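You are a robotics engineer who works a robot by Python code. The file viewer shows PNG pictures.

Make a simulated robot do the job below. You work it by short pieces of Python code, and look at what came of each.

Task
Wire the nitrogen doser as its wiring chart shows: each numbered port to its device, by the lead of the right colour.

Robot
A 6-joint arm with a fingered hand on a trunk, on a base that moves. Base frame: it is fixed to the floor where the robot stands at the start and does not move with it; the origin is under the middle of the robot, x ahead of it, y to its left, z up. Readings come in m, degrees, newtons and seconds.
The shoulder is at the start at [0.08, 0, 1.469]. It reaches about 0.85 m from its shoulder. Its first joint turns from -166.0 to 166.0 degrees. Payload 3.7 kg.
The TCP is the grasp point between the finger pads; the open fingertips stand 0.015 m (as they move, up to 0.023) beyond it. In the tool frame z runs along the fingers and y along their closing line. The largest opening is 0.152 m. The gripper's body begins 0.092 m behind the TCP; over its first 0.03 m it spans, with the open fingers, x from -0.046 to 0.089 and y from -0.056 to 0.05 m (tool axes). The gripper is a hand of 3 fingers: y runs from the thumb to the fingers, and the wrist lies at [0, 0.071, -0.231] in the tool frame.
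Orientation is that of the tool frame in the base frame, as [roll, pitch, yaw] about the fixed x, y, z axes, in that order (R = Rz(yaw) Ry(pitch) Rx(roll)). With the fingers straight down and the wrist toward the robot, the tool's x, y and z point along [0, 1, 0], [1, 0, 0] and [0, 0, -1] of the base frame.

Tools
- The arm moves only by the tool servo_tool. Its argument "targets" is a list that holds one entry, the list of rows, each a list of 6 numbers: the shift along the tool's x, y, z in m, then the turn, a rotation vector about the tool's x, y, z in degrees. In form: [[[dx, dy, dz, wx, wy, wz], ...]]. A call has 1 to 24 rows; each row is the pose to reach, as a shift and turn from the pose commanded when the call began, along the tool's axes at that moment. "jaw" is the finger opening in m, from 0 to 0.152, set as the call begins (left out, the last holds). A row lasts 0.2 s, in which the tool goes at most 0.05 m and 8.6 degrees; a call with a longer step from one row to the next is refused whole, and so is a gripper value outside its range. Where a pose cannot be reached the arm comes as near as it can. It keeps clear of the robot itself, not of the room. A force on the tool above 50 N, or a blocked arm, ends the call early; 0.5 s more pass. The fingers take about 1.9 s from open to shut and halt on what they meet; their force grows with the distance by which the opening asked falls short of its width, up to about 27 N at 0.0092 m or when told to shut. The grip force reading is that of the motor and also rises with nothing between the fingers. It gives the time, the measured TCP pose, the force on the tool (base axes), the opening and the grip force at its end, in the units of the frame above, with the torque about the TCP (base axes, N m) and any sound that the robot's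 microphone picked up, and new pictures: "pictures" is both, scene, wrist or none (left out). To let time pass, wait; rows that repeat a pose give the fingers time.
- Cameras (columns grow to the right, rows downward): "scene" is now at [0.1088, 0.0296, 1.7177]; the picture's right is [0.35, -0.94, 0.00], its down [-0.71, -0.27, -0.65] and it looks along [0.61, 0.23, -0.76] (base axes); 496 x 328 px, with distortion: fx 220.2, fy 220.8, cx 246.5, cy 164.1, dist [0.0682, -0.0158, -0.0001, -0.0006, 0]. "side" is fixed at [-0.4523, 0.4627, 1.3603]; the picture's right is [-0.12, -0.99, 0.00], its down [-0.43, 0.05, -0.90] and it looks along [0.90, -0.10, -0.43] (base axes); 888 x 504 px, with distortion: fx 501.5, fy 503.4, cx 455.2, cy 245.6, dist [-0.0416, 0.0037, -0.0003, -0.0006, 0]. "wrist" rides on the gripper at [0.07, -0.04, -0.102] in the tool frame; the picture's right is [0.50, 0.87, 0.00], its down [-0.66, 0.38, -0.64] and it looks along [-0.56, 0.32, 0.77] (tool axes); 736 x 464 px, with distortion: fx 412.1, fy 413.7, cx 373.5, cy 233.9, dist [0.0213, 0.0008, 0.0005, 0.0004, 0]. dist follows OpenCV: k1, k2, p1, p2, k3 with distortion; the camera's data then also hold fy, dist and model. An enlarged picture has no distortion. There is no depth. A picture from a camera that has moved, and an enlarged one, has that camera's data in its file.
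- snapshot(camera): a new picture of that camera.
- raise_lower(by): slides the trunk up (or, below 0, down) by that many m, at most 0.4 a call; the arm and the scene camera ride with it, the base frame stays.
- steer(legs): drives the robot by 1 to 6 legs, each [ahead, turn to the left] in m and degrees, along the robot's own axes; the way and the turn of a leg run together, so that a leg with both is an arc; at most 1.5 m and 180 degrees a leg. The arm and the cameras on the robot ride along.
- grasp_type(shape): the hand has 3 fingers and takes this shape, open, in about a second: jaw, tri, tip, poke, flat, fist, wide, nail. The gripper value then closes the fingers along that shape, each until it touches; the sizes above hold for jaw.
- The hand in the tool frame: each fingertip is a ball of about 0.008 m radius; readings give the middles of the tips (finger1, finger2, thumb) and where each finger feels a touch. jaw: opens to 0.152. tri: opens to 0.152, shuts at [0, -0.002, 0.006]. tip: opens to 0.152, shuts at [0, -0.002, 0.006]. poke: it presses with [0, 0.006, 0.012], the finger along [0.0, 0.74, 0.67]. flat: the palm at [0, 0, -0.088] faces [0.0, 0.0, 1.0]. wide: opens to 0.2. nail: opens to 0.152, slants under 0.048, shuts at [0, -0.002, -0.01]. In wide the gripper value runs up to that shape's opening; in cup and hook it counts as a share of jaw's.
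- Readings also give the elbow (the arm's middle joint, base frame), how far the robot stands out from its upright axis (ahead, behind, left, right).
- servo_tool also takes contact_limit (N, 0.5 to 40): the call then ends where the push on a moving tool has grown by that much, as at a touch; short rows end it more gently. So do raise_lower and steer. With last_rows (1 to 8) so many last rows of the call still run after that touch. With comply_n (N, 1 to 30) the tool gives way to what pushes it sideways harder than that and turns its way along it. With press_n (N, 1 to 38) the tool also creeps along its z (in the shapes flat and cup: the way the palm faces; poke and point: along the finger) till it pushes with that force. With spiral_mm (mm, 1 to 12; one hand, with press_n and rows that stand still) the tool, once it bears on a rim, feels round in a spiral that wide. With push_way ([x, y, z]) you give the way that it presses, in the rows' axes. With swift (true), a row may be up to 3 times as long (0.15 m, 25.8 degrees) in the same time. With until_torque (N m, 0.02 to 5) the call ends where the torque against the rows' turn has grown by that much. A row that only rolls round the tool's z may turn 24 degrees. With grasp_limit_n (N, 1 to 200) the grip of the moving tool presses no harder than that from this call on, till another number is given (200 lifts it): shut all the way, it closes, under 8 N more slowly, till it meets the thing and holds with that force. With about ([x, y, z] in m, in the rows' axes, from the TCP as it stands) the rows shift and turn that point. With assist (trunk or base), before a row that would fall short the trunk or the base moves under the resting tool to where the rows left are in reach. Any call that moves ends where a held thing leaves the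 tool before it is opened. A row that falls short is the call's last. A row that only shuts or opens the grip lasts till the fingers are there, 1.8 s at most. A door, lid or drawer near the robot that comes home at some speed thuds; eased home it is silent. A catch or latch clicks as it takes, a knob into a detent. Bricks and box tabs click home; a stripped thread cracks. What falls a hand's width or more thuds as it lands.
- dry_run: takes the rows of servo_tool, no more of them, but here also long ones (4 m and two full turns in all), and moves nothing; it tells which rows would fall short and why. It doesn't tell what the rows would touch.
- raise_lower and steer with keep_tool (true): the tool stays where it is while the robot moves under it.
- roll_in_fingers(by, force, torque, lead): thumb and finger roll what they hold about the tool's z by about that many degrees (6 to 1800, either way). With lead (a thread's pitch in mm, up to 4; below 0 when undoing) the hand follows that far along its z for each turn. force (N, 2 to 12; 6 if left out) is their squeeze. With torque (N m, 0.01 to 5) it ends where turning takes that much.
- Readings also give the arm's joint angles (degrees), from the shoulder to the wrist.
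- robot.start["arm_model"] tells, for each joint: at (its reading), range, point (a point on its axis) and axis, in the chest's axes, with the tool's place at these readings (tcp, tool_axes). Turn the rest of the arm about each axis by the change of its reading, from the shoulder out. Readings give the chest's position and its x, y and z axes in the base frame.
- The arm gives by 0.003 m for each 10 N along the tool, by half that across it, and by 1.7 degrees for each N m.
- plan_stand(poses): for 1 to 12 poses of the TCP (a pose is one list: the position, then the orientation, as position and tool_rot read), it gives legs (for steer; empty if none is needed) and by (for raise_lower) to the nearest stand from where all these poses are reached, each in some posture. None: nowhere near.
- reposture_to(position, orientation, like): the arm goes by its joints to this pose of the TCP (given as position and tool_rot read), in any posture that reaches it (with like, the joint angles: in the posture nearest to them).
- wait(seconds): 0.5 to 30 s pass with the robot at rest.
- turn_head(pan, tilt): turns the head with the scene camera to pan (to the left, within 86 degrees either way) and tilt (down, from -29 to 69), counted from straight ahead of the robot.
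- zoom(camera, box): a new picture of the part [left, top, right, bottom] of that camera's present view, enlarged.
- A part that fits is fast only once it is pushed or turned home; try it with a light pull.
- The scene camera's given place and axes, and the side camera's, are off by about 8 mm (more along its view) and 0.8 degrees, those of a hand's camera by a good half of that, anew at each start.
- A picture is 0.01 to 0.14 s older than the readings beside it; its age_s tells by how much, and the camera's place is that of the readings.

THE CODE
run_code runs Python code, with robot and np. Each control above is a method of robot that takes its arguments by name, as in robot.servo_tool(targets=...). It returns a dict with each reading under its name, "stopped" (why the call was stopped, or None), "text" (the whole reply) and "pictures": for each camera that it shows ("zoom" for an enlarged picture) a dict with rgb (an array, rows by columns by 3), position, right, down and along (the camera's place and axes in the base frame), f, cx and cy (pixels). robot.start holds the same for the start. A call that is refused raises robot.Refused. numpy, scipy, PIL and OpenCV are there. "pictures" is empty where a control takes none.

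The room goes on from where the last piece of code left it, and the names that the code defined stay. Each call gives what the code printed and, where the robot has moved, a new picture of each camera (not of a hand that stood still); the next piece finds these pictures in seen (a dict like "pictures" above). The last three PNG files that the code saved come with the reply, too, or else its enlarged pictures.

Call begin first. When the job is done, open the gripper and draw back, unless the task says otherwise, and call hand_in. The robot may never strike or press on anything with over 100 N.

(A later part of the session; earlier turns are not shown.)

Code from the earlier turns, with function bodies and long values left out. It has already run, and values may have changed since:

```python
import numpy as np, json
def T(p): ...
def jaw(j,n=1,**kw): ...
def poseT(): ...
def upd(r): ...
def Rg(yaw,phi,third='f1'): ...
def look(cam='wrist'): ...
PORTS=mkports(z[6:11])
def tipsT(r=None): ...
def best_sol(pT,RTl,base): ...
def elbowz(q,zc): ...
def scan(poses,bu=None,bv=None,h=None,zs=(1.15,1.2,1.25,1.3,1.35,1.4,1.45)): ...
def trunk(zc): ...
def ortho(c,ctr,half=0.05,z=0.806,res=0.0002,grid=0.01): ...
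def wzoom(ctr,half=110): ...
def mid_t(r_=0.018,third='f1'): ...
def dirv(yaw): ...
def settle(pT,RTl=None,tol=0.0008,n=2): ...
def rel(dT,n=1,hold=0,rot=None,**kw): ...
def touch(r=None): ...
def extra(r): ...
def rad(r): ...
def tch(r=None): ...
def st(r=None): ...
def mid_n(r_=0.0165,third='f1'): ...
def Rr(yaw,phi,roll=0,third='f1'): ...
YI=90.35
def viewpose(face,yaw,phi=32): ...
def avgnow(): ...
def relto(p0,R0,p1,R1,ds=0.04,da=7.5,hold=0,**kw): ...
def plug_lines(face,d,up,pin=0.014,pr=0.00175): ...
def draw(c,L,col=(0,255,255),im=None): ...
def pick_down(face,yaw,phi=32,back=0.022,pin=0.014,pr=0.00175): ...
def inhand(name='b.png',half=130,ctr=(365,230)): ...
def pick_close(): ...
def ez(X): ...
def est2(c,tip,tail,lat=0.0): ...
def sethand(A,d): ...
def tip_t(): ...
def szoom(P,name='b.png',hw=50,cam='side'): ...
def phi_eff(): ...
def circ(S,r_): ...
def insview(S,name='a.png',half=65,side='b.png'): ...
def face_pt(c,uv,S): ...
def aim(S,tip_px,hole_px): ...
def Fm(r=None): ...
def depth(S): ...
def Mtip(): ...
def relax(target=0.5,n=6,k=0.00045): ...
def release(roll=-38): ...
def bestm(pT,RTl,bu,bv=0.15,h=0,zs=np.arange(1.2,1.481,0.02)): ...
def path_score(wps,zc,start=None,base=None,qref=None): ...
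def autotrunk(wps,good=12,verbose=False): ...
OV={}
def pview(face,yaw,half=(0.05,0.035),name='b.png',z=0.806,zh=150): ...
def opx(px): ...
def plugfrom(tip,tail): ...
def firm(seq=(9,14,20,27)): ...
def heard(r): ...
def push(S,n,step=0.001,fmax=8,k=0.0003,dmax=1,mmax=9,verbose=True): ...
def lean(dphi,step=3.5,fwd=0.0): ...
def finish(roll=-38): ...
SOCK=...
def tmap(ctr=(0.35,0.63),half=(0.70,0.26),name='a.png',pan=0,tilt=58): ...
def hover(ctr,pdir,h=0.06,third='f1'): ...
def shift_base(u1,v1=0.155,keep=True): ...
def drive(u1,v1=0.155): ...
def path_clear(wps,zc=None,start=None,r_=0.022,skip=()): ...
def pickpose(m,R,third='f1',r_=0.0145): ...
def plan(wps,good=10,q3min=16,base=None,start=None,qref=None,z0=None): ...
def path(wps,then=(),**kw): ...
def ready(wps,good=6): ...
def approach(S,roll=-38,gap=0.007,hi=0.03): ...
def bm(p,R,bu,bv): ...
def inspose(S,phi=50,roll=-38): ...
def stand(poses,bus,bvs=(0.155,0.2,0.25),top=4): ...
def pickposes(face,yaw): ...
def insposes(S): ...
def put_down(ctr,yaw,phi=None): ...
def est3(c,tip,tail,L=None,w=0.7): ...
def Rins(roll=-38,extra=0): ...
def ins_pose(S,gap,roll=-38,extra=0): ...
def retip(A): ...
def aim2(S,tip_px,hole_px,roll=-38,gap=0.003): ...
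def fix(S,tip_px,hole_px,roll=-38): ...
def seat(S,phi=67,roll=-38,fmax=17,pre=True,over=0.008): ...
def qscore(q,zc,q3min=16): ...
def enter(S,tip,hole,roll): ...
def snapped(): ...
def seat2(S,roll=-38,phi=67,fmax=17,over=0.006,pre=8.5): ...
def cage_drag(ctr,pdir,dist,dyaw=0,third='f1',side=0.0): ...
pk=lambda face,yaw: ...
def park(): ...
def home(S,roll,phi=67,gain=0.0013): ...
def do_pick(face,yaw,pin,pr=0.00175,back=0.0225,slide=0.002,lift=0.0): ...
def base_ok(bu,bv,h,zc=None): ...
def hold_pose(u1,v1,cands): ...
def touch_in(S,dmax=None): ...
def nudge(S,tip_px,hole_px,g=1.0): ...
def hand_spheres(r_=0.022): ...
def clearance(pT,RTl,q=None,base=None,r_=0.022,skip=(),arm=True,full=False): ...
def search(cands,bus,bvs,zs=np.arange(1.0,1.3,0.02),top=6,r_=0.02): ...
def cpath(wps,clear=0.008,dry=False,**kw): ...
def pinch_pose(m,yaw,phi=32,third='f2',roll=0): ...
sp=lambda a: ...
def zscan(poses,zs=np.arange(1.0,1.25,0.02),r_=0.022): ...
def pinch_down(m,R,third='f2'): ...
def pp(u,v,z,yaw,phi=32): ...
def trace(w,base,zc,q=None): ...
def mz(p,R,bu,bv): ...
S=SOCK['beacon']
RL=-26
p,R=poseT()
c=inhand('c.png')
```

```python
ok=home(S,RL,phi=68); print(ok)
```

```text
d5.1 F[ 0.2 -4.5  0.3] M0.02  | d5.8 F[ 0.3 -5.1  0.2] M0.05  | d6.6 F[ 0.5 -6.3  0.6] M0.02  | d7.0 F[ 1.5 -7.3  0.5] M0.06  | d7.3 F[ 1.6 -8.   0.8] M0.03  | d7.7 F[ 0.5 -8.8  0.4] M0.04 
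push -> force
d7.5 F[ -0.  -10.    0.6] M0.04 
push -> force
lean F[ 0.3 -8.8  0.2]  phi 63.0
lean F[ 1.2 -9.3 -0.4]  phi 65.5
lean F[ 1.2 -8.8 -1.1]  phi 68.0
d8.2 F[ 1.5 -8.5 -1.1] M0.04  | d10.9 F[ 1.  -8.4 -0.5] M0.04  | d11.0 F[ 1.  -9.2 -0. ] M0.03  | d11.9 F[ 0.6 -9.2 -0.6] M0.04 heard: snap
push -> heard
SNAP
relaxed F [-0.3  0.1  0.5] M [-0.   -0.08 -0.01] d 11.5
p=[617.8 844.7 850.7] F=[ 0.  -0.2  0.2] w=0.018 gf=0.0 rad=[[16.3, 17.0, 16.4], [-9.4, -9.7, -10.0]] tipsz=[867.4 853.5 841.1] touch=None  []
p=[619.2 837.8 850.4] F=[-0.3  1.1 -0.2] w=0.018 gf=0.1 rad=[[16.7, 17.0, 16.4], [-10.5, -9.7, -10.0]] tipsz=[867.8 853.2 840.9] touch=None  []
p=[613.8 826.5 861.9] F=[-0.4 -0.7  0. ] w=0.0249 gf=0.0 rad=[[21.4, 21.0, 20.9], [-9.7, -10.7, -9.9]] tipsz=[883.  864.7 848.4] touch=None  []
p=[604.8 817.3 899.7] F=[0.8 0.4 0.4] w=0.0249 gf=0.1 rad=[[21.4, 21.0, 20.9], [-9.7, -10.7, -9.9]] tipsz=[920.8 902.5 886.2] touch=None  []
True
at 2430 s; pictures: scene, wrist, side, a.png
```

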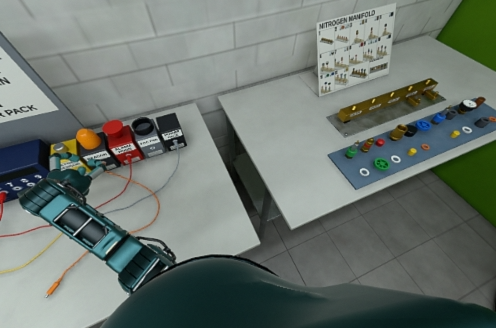

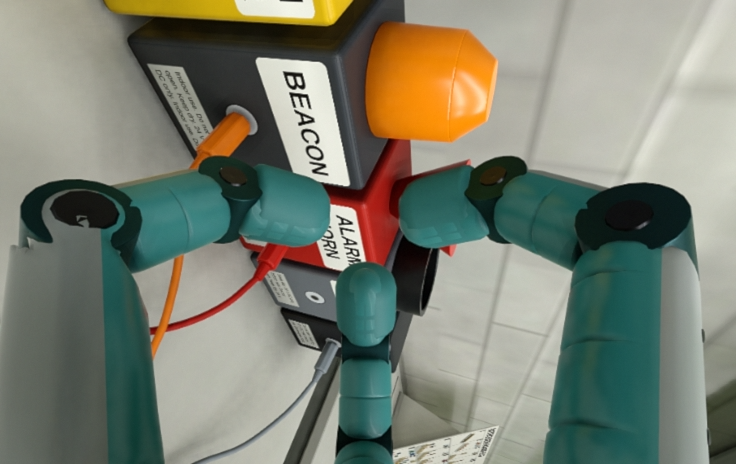

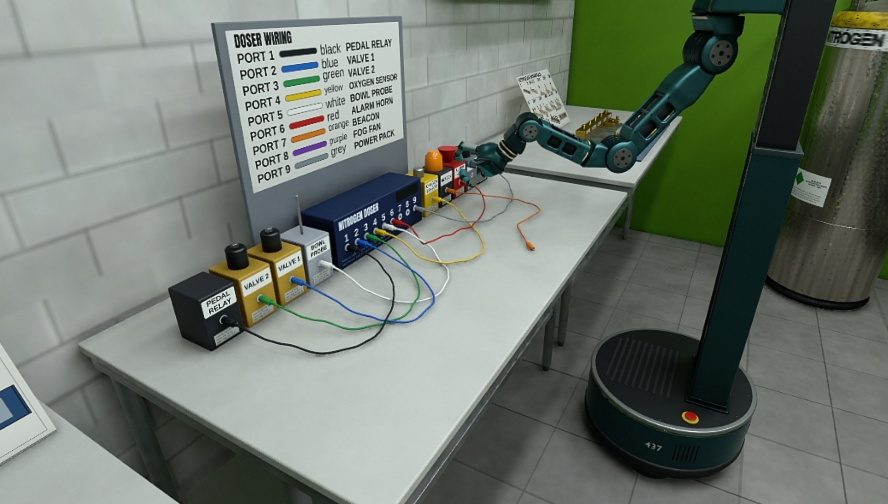

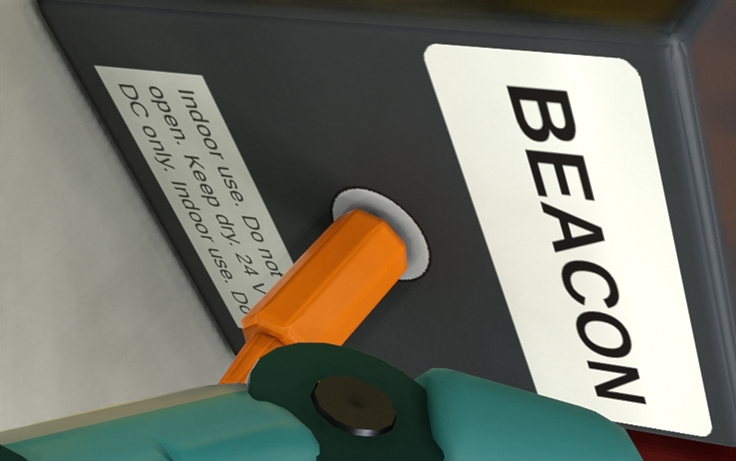

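```python
park(); tmap((0.55,0.63),(0.42,0.26),'a.png',pan=30,tilt=58)
```

```text
at 2437 s; pictures: scene, wrist, side, a.png
```

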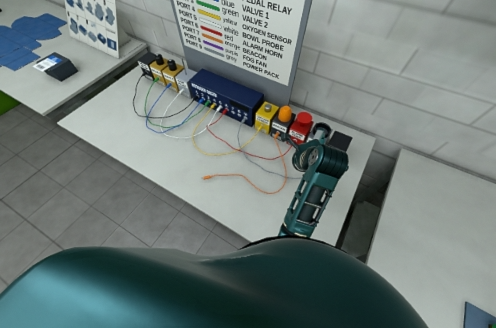

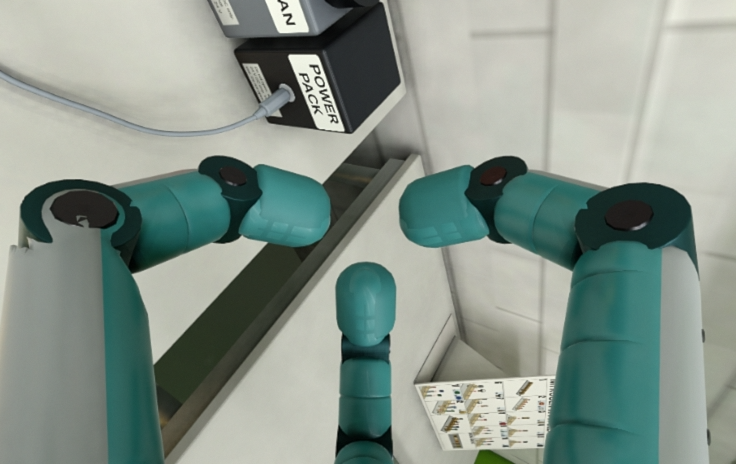

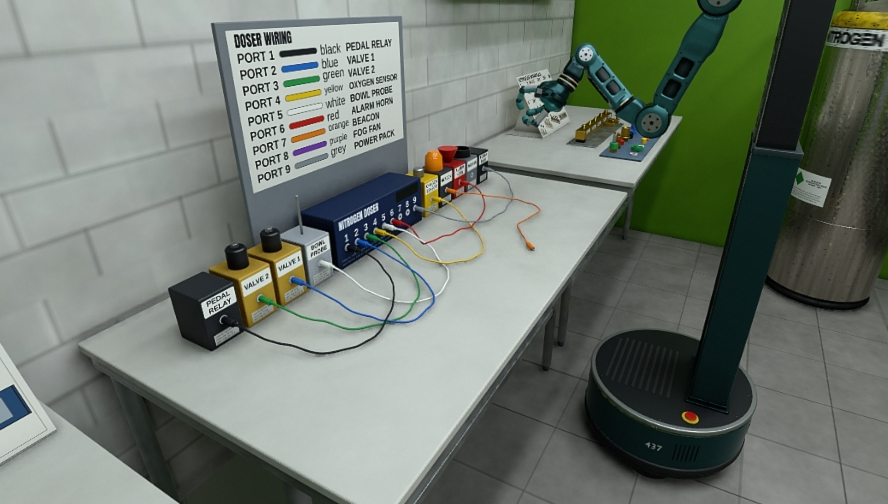

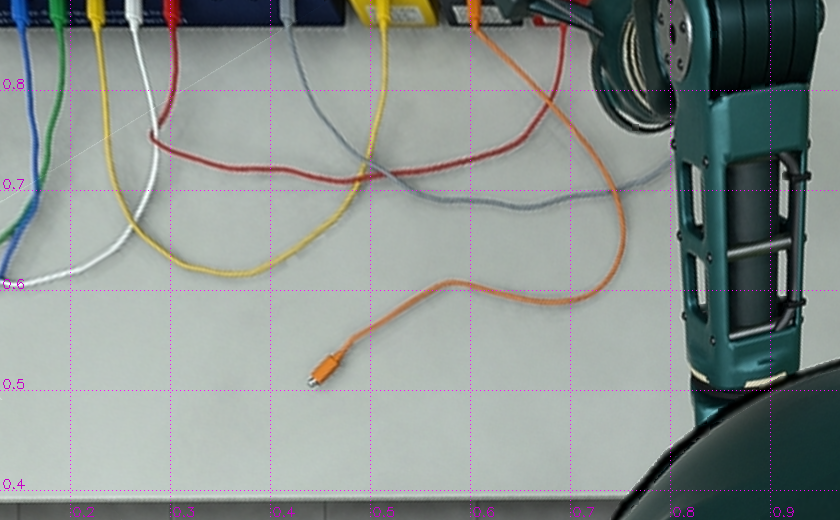

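```python
face=np.array([0.445,0.510,0.806]); yaw=228; S=np.array(PORTS[6])
stand(pickposes(face,yaw)+insposes(S),np.arange(0.60,1.06,0.05),(0.13,0.2,0.25,0.29),top=8)
stand(pickposes(face,yaw),np.arange(0.60,1.06,0.05),(0.13,0.2,0.25,0.29),top=5)
```

```text
(3, 0.7, 0.13, [8, 3, 11, 31])
(0, 0.65, 0.13, [8, 0, 29, 34])
(-1, 0.6, 0.13, [12, -1, 33, 40])
(-1, 0.8, 0.25, [14, -1, 19, 30])
(-2, 0.75, 0.2, [14, -2, 23, 32])
(-3, 0.8, 0.29, [15, -3, 26, 35])
(-5, 0.7, 0.2, [13, -5, 31, 38])
(-5, 0.75, 0.25, [15, -5, 30, 36])
(7, 0.9, 0.25, [7, 11])
(6, 0.85, 0.25, [12, 6])
(5, 0.9, 0.29, [5, 14])
(5, 0.95, 0.29, [5, 9])
(4, 0.8, 0.2, [9, 4])
at 2437 s; pictures: none, as the robot has not moved
```

```python
pk=pickposes(face,yaw)[0]
poses=[pk,(pk[0]+[0,0,0.025],pk[1]),(pk[0]+[0,0,0.05],Rg(yaw-20,32)),viewpose(face,yaw-30)]+insposes(S)
stand(poses,np.arange(0.70,0.92,0.025),(0.15,0.18,0.21,0.24,0.27),top=8)
```

```text
(7, 0.83, 0.27, [12, 14, 9, 7, 8, 28])
(4, 0.8, 0.24, [11, 14, 7, 4, 14, 31])
(4, 0.8, 0.27, [13, 16, 5, 4, 24, 32])
(2, 0.78, 0.27, [12, 11, 3, 2, 28, 37])
(1, 0.78, 0.21, [8, 12, 7, 1, 16, 31])
(1, 0.78, 0.24, [11, 15, 4, 1, 24, 33])
(0, 0.75, 0.18, [11, 8, 7, 0, 14, 31])
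(0, 0.75, 0.27, [16, 7, 0, 0, 30, 39])
at 2437 s; pictures: none, as the robot has not moved
```

```python
drive(0.82,0.26)
vp=viewpose(face,yaw-20)
w=[([0.60,0.70,1.0],Rr(130,45,-5)),([0.46,0.58,0.93],Rg(180,35)),vp]
cpath(w,dry=True); print(plan(w+[(pk[0]+[0,0,0.022],pk[1]),pk])[0])
```

```text
t=2441.3 T=[0.7779 0.8325 1.0593] F=[-0.6  0.6  0. ] w=0.0249 gf=0.0 J=[-2.5, 13.1, 0.0, 121.4, 22.2, -105.5, 49.6] [ 0.817  0.262 -0.1  ]
worst 0.4 last 2.2 [np.float64(1.46), [0.6, 0.7, 1.0], [0.46, 0.58, 0.93], [0.466, 0.476, 0.868]]
0.39212141925061417
at 2441 s; pictures: scene, wrist, side
```

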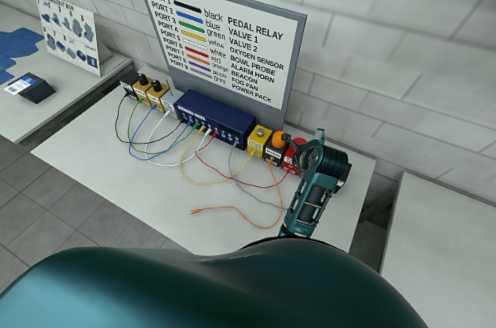

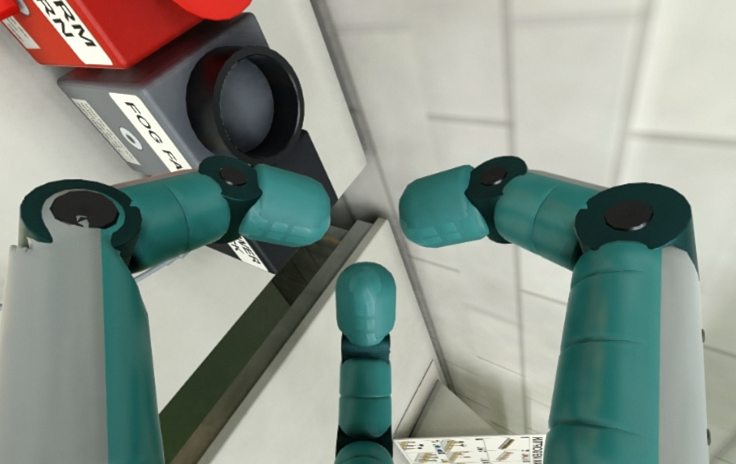

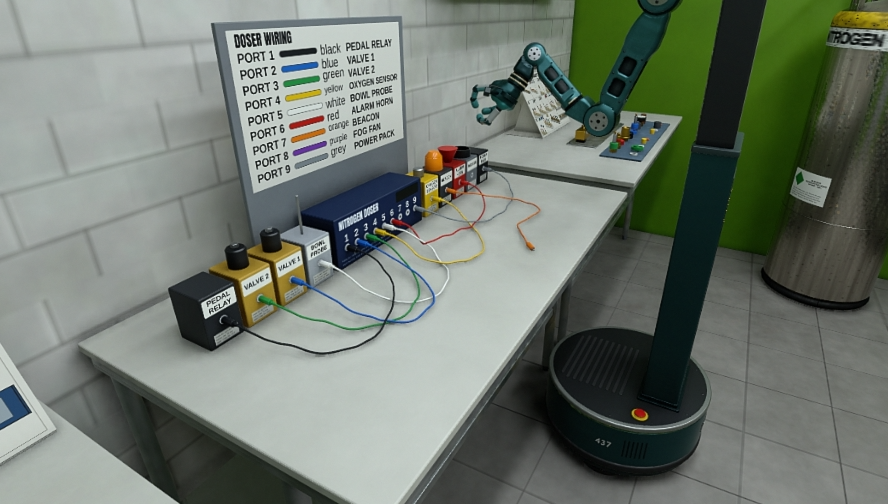

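```python
for dy,ph in [(-20,32),(-20,40),(-10,32),(-10,40),(0,32),(0,40),(-35,40)]:
    vp=viewpose(face,yaw+dy,ph)
    w=[([0.52,0.72,0.99],Rr(130,48,-5)),([0.38,0.60,0.91],Rg(178,40)),vp]
    print(dy,ph,round(plan(w)[0],1),round(plan(w+[(pk[0]+[0,0,0.022],pk[1]),pk])[0],1))
```

```text
-20 32 2.2 2.2
-20 40 5.4 5.4
-10 32 0.3 0.3
-10 40 3.2 3.2
0 32 -0.1 -0.1
0 40 2.8 2.8
-35 40 9.6 6.4
at 2441 s; pictures: none, as the robot has not moved
```

```python
vp=viewpose(face,yaw-30,40)
w=[([0.52,0.72,0.99],Rr(130,48,-5)),([0.38,0.60,0.91],Rg(178,40)),vp]
cpath(w); jaw(0.028,grasp_limit_n=5); cz=pview(face,yaw); print(OV)
```

```text
{'ctr': array([0.453 , 0.5189, 0.806 ]), 'half': (0.05, 0.035), 'res': 0.000125}
at 2449 s; pictures: scene, wrist, side, b.png
```

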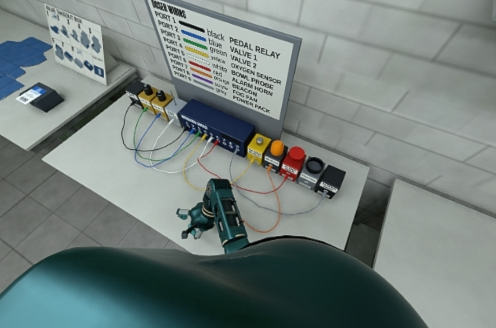

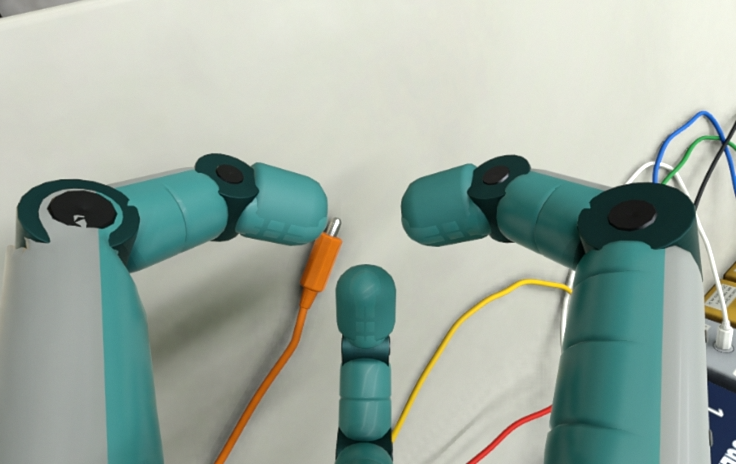

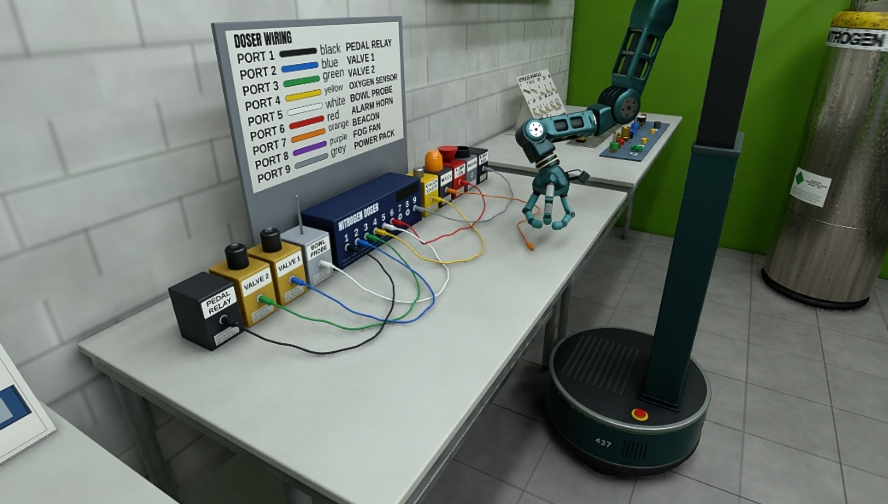

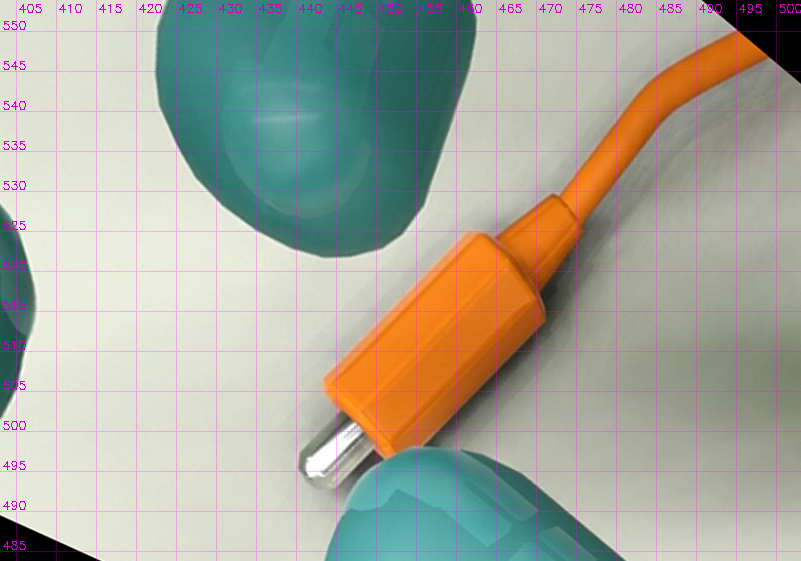

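```python
face,yaw,pin=plugfrom((305,479),(569,211)); yaw%=360
do_pick(face,yaw,0.009,pr=0.00275,back=0.023,slide=0.0013)
```

```text
face [0.4475 0.5005 0.    ] yaw -134.56921278299137 pin 0.009023930078205893
p=[456.8 508.8 807.3] F=[-0.7 -0.6  3.6] w=0.0275 gf=0.0 rad=[[21.8, 22.2, 22.5], [-10.4, -10.2, -10.0]] tipsz=[827.6 810.3 809.5] touch=[None, [448.4, 554.9, 801.3], [502.5, 501.8, 800.5]]  []
planned face [0.4487 0.5   ] centred face [0.4493 0.5003] tips z [0.8276 0.8103 0.8095]
p=[456.2 508.5 805.8] F=[0.1 0.8 6.2] w=0.0136 gf=5.1 rad=[[11.5, 14.5, 15.2], [-12.1, -11.1, -9.8]] tipsz=[822.1 811.4 810. ] touch=[[456.1, 507.1, 812.3], [450.2, 548.4, 800.2], [467.7, 512.4, 808.1]]  []
p=[455.8 507.5 819. ] F=[-1.1  0.3 -0.3] w=0.0135 gf=2.9 rad=[[13.3, 15.6, 14.4], [-9.4, -10.8, -11.0]] tipsz=[833.9 824.2 824.7] touch=[[452.9, 501.6, 824.7], [459.7, 519.2, 821.0], [468.1, 511.6, 822.0]]  []
p=[458.  508.6 822. ] F=[-0.  -0.1 -0. ] w=0.0103 gf=19.2 rad=[[8.0, 13.8, 13.8], [-12.7, -10.2, -10.0]] tipsz=[837.  827.  826.7] touch=[[459.5, 511.1, 828.3], [459.9, 518.6, 821.2], [468.6, 510.2, 823.1]]  []
at 2465 s; pictures: scene, wrist, side, a.png, b.png
```

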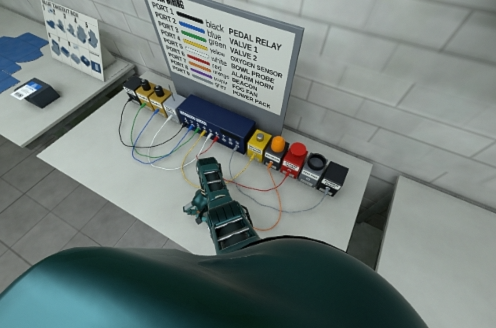

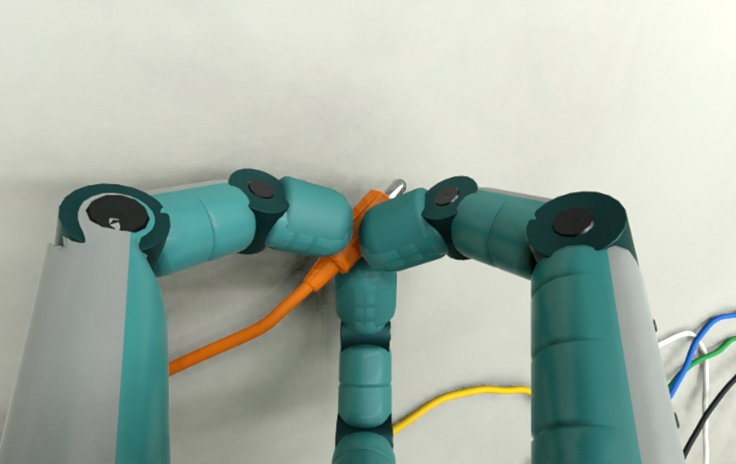

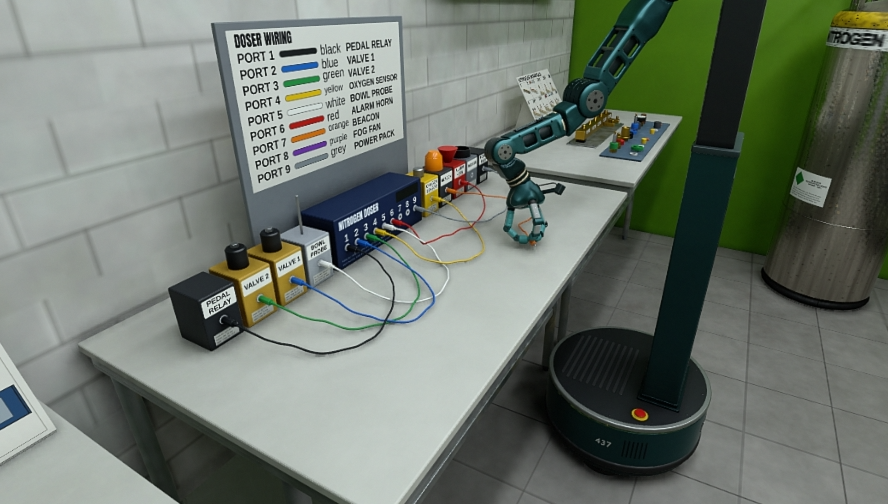

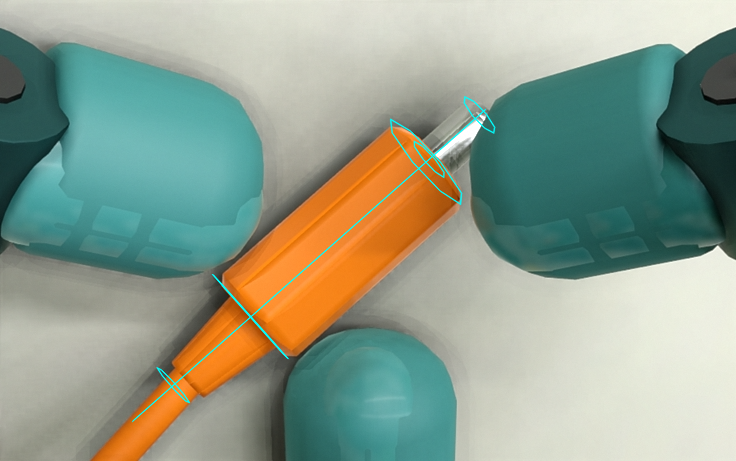

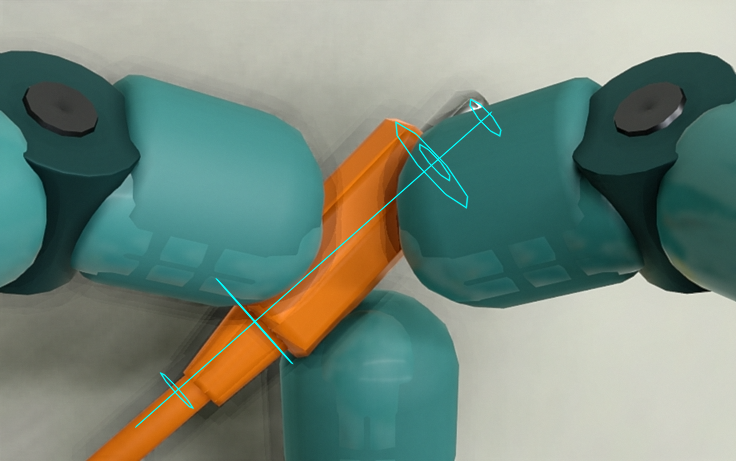

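```python
p,R=poseT()
w=[(p+[-0.02,0,0.025],Rg(yaw-12,36)),([0.39,0.55,0.87],Rg(180,40)),([0.38,0.62,0.88],Rr(140,45,-5))]
cpath(w,ds=0.02,da=5); st(); c=inhand('c.png')
```

```text
p=[378.7 618.9 879.7] F=[0.2 0.5 0.7] w=0.0104 gf=19.0 rad=[[10.0, 14.0, 13.4], [-11.0, -10.8, -10.8]] tipsz=[894.6 883.4 881.8] touch=[[379.0, 618.3, 885.7], [388.9, 618.2, 881.0], [382.2, 607.9, 880.3]]  []
at 2470 s; pictures: scene, wrist, side, c.png
```

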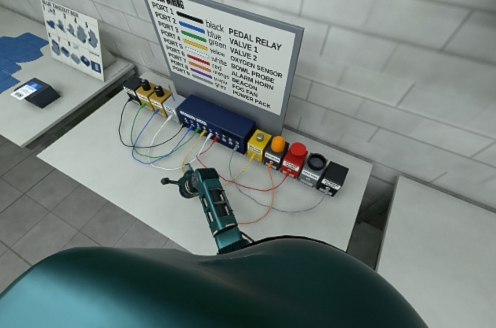

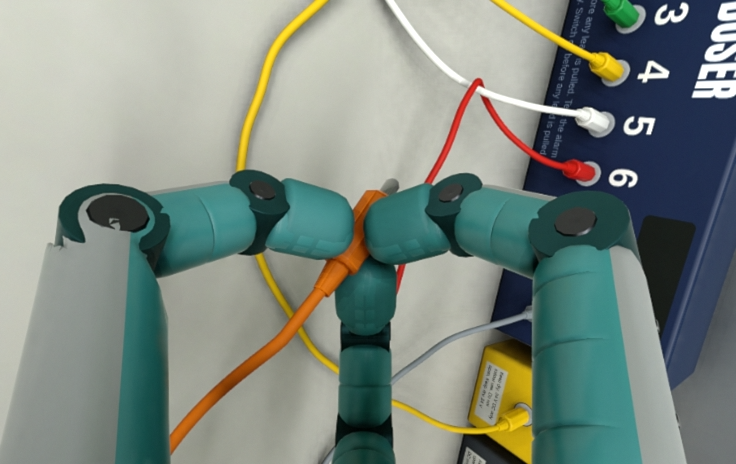

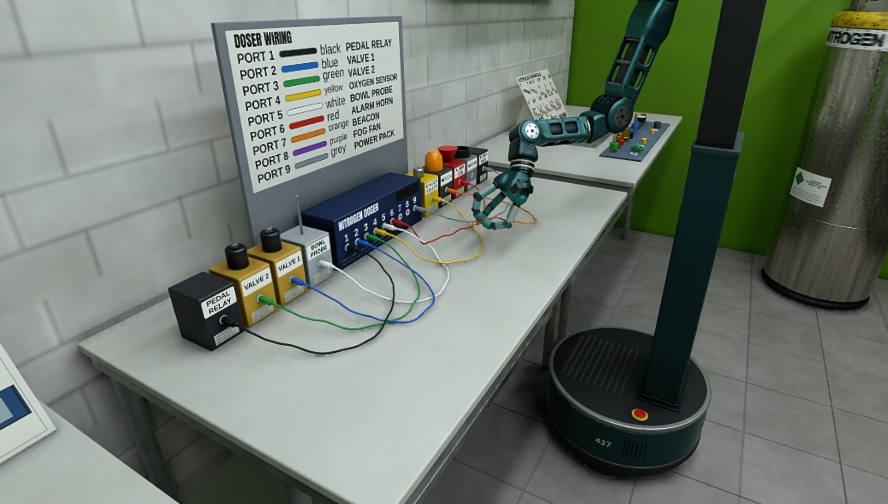

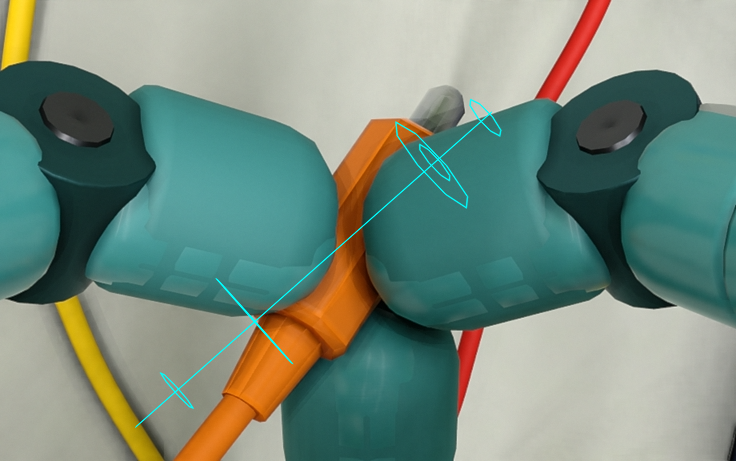

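```python
A,d=est3(c,(455,91),(242,408)); RL=-38
path([([0.372,0.75,0.90],Rr(YI,52,-30))],ds=0.02,da=5); st(); c=inhand('c.png')
```

```text
len0 48.2 skew -1.8 tip [13.4 -0.6 17.5] tail [-13.9   0.4 -21. ] phi 54.7
p=[373.3 751.2 899. ] F=[-0.6  0.6 -0.1] w=0.0104 gf=18.2 rad=[[7.7, 13.4, 13.4], [-12.7, -11.3, -10.8]] tipsz=[911.3 906.4 894.4] touch=[[369.8, 746.7, 905.7], [378.2, 740.9, 902.4], [367.0, 740.7, 897.0]]  []
at 2475 s; pictures: scene, wrist, side, c.png
```

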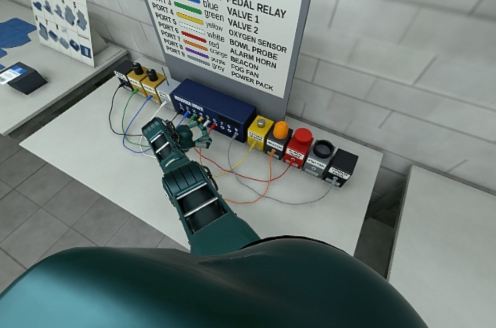

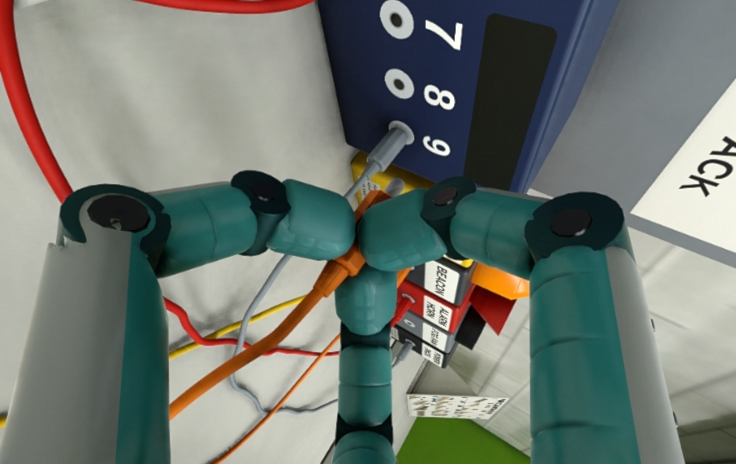

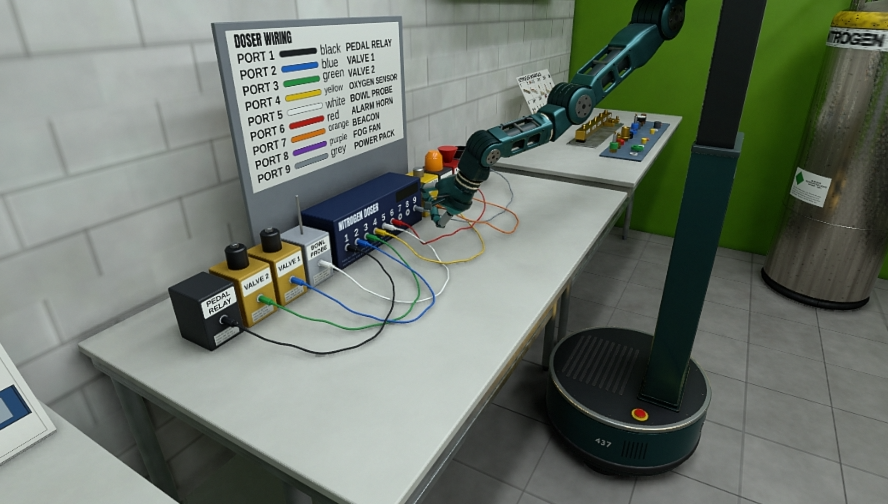

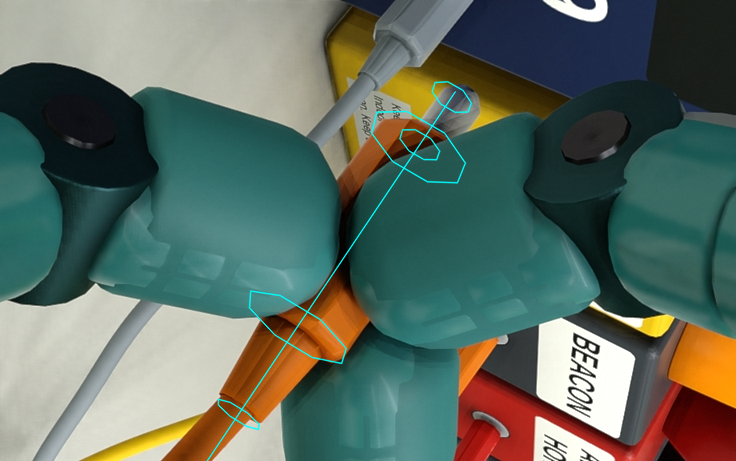

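```python
A,d=est3(c,(471,91),(239,410))
approach(S,roll=RL)
```

```text
len0 48.3 skew -1.8 tip [15.6 -0.7 15.7] tail [-14.1   0.3 -21.2] phi 51.2
p=[373.8 823.3 848.3] F=[-1.  -1.1 -0.1] w=0.0064 gf=18.4 rad=[[3.9, 14.0, 13.1], [-15.9, -9.0, -9.6]] tipsz=[858.9 856.1 842. ] touch=[[370.9, 813.4, 851.3], [378.7, 812.4, 851.9], [368.3, 812.8, 845.7]]  []
tip-socket mm [ 1.3 -8.8  0.3]
at 2485 s; pictures: scene, wrist, side, a.png
```

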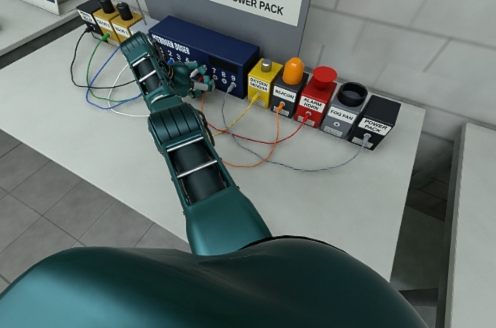

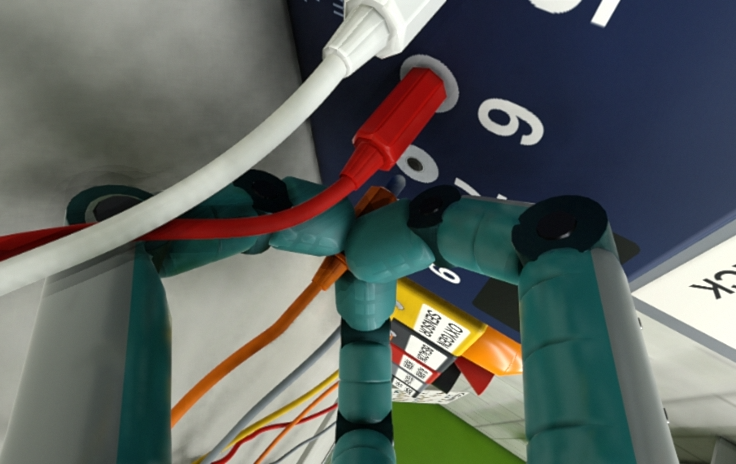

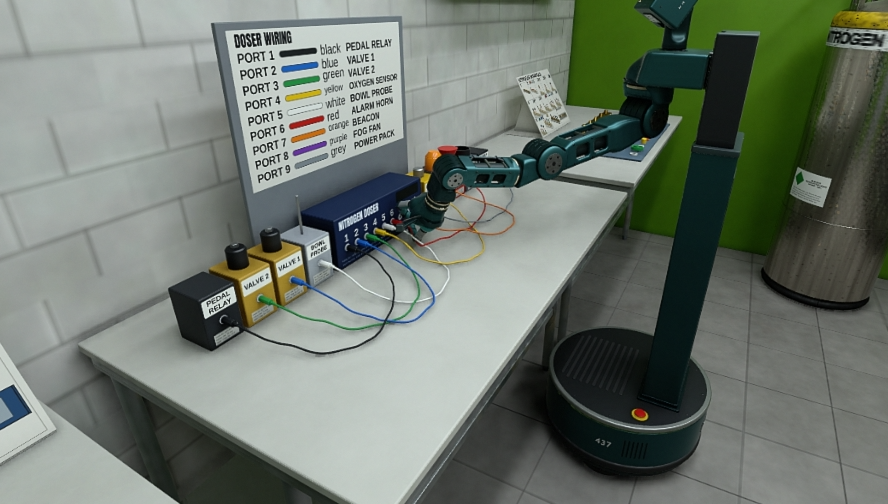

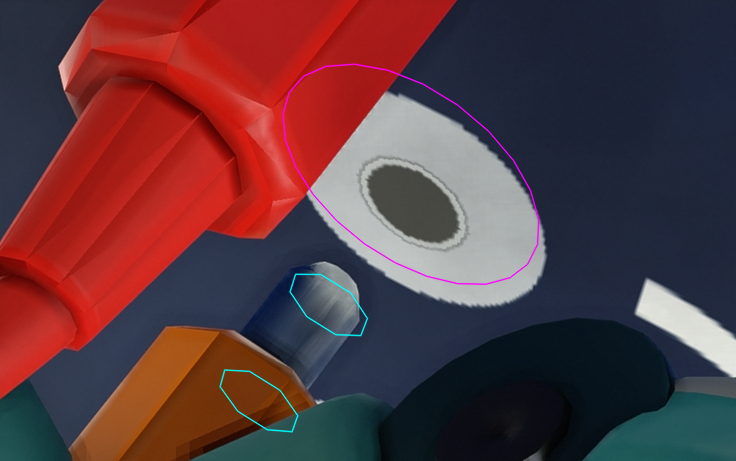

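```python
r=upd(robot.wait(seconds=1.0)); st(); look(); st(); c=inhand('c.png')
```

```text
p=[373.7 823.2 848.4] F=[-0.  -0.2 -0.1] w=0.0059 gf=18.8 rad=[[3.9, 14.0, 13.1], [-15.9, -9.0, -9.6]] tipsz=[859.  856.2 842.1] touch=[[369.9, 813.1, 851.3], [378.1, 812.8, 852.0], [368.5, 812.7, 845.0]]  []
p=[373.7 823.2 848.5] F=[-0.3  0.1 -0.3] w=0.0059 gf=19.3 rad=[[3.9, 14.0, 13.1], [-15.9, -9.0, -9.6]] tipsz=[859.1 856.3 842.2] touch=[[369.9, 812.5, 851.3], [378.5, 813.7, 852.2], [368.2, 813.3, 846.2]]  []
at 2486 s; pictures: scene, wrist, side, c.png
```

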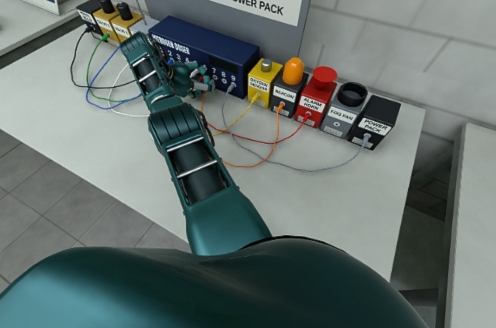

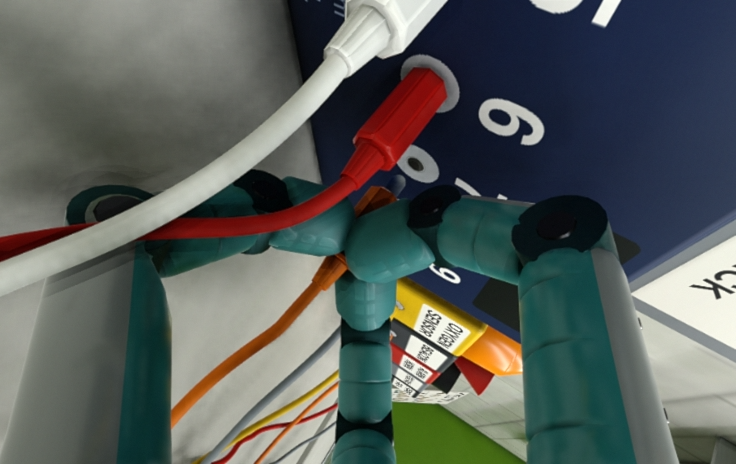

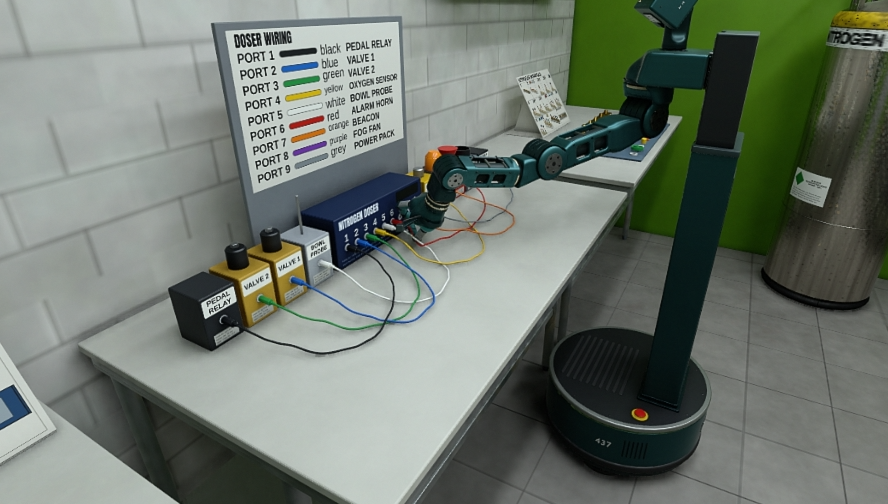

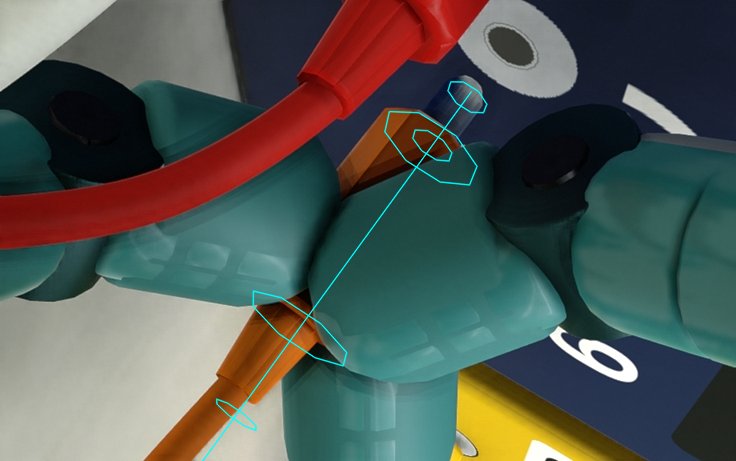

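```python
A,d=est3(c,(475,80),(238,391))
p0,R0=avgnow(); p2,R2=ins_pose(S,0.007,RL); relto(p0,R0,p2,R2,hold=1); st(); insview(S,side=None)
```

```text
len0 48.4 skew -2.4 tip [16.3 -0.8 17.6] tail [-14.9   0.6 -17.9] phi 48.8
p=[373.7 822.2 849. ] F=[ 0.4  0.3 -0.2] w=0.0053 gf=19.6 rad=[[2.3, 14.0, 13.1], [-16.0, -9.0, -9.6]] tipsz=[858.  857.1 843. ] touch=[[369.9, 811.5, 852.8], [378.8, 811.7, 853.1], [368.4, 811.7, 846.3]]  []
tip-socket mm [ 3.3 -9.  -0.2]
at 2488 s; pictures: scene, wrist, side, a.png
```

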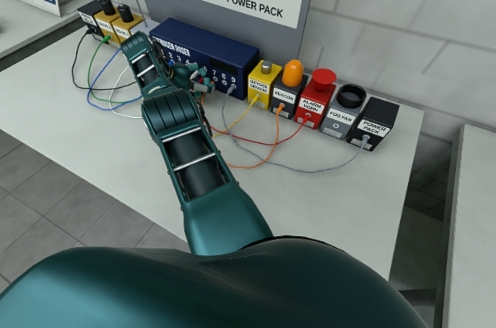

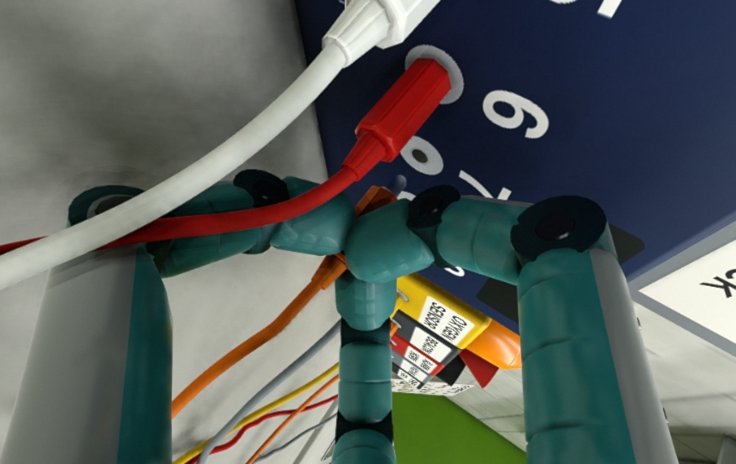

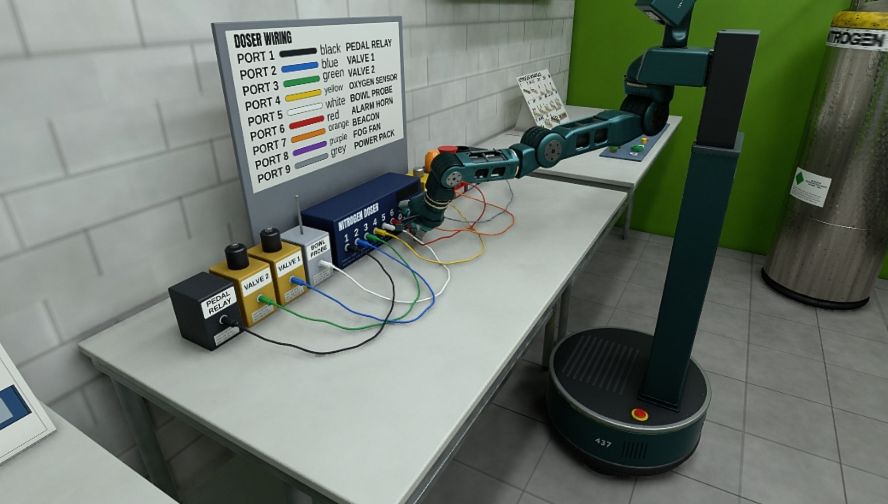

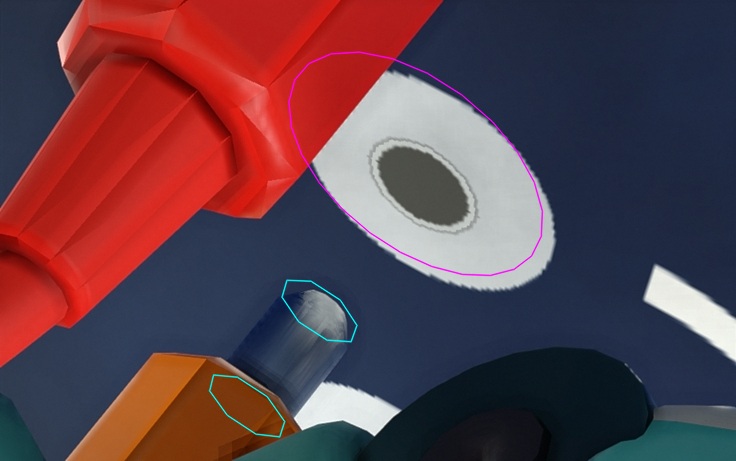

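```python
enter(S,(329,301),(423,186),RL)
```

```text
hole [371.4 854.3 850.4] tip->hole [-1.9  9.2  0.9] phi 48.3
F [ 0.1 -0.4  0.1] depth -2.9
tip-socket mm [ 5.9 -4.5 -0.8]
d-2.5 F[-0.3 -0.4 -0.2] M0.02  | d-2.7 F[ 0.4 -0.4 -0.5] M0.03  | d-1.6 F[-0.1 -0.4 -0.4] M0.03  | d-1.1 F[-0.1 -0.3 -0.2] M0.05  | d-1.2 F[ 0.3 -0.3 -0.4] M0.03  | d0.9 F[ 0.1 -0.9 -0.1] M0.03  | d0.9 F[-0.1 -0.5 -0.2] M0.04  | d0.9 F[ 0.4 -1.6 -0.2] M0.04 
push -> None
p=[378.2 831.5 849.3] F=[ 0.4 -1.6 -0.2] w=0.0053 gf=18.7 rad=[[2.3, 14.0, 13.1], [-16.0, -9.0, -9.6]] tipsz=[858.3 857.4 843.3] touch=[[374.1, 821.1, 852.8], [383.0, 821.2, 852.5], [373.2, 821.7, 846.2]]  []
tip-socket mm [7.1 0.9 0.2]
at 2499 s; pictures: scene, wrist, side, b.png, a.png
```

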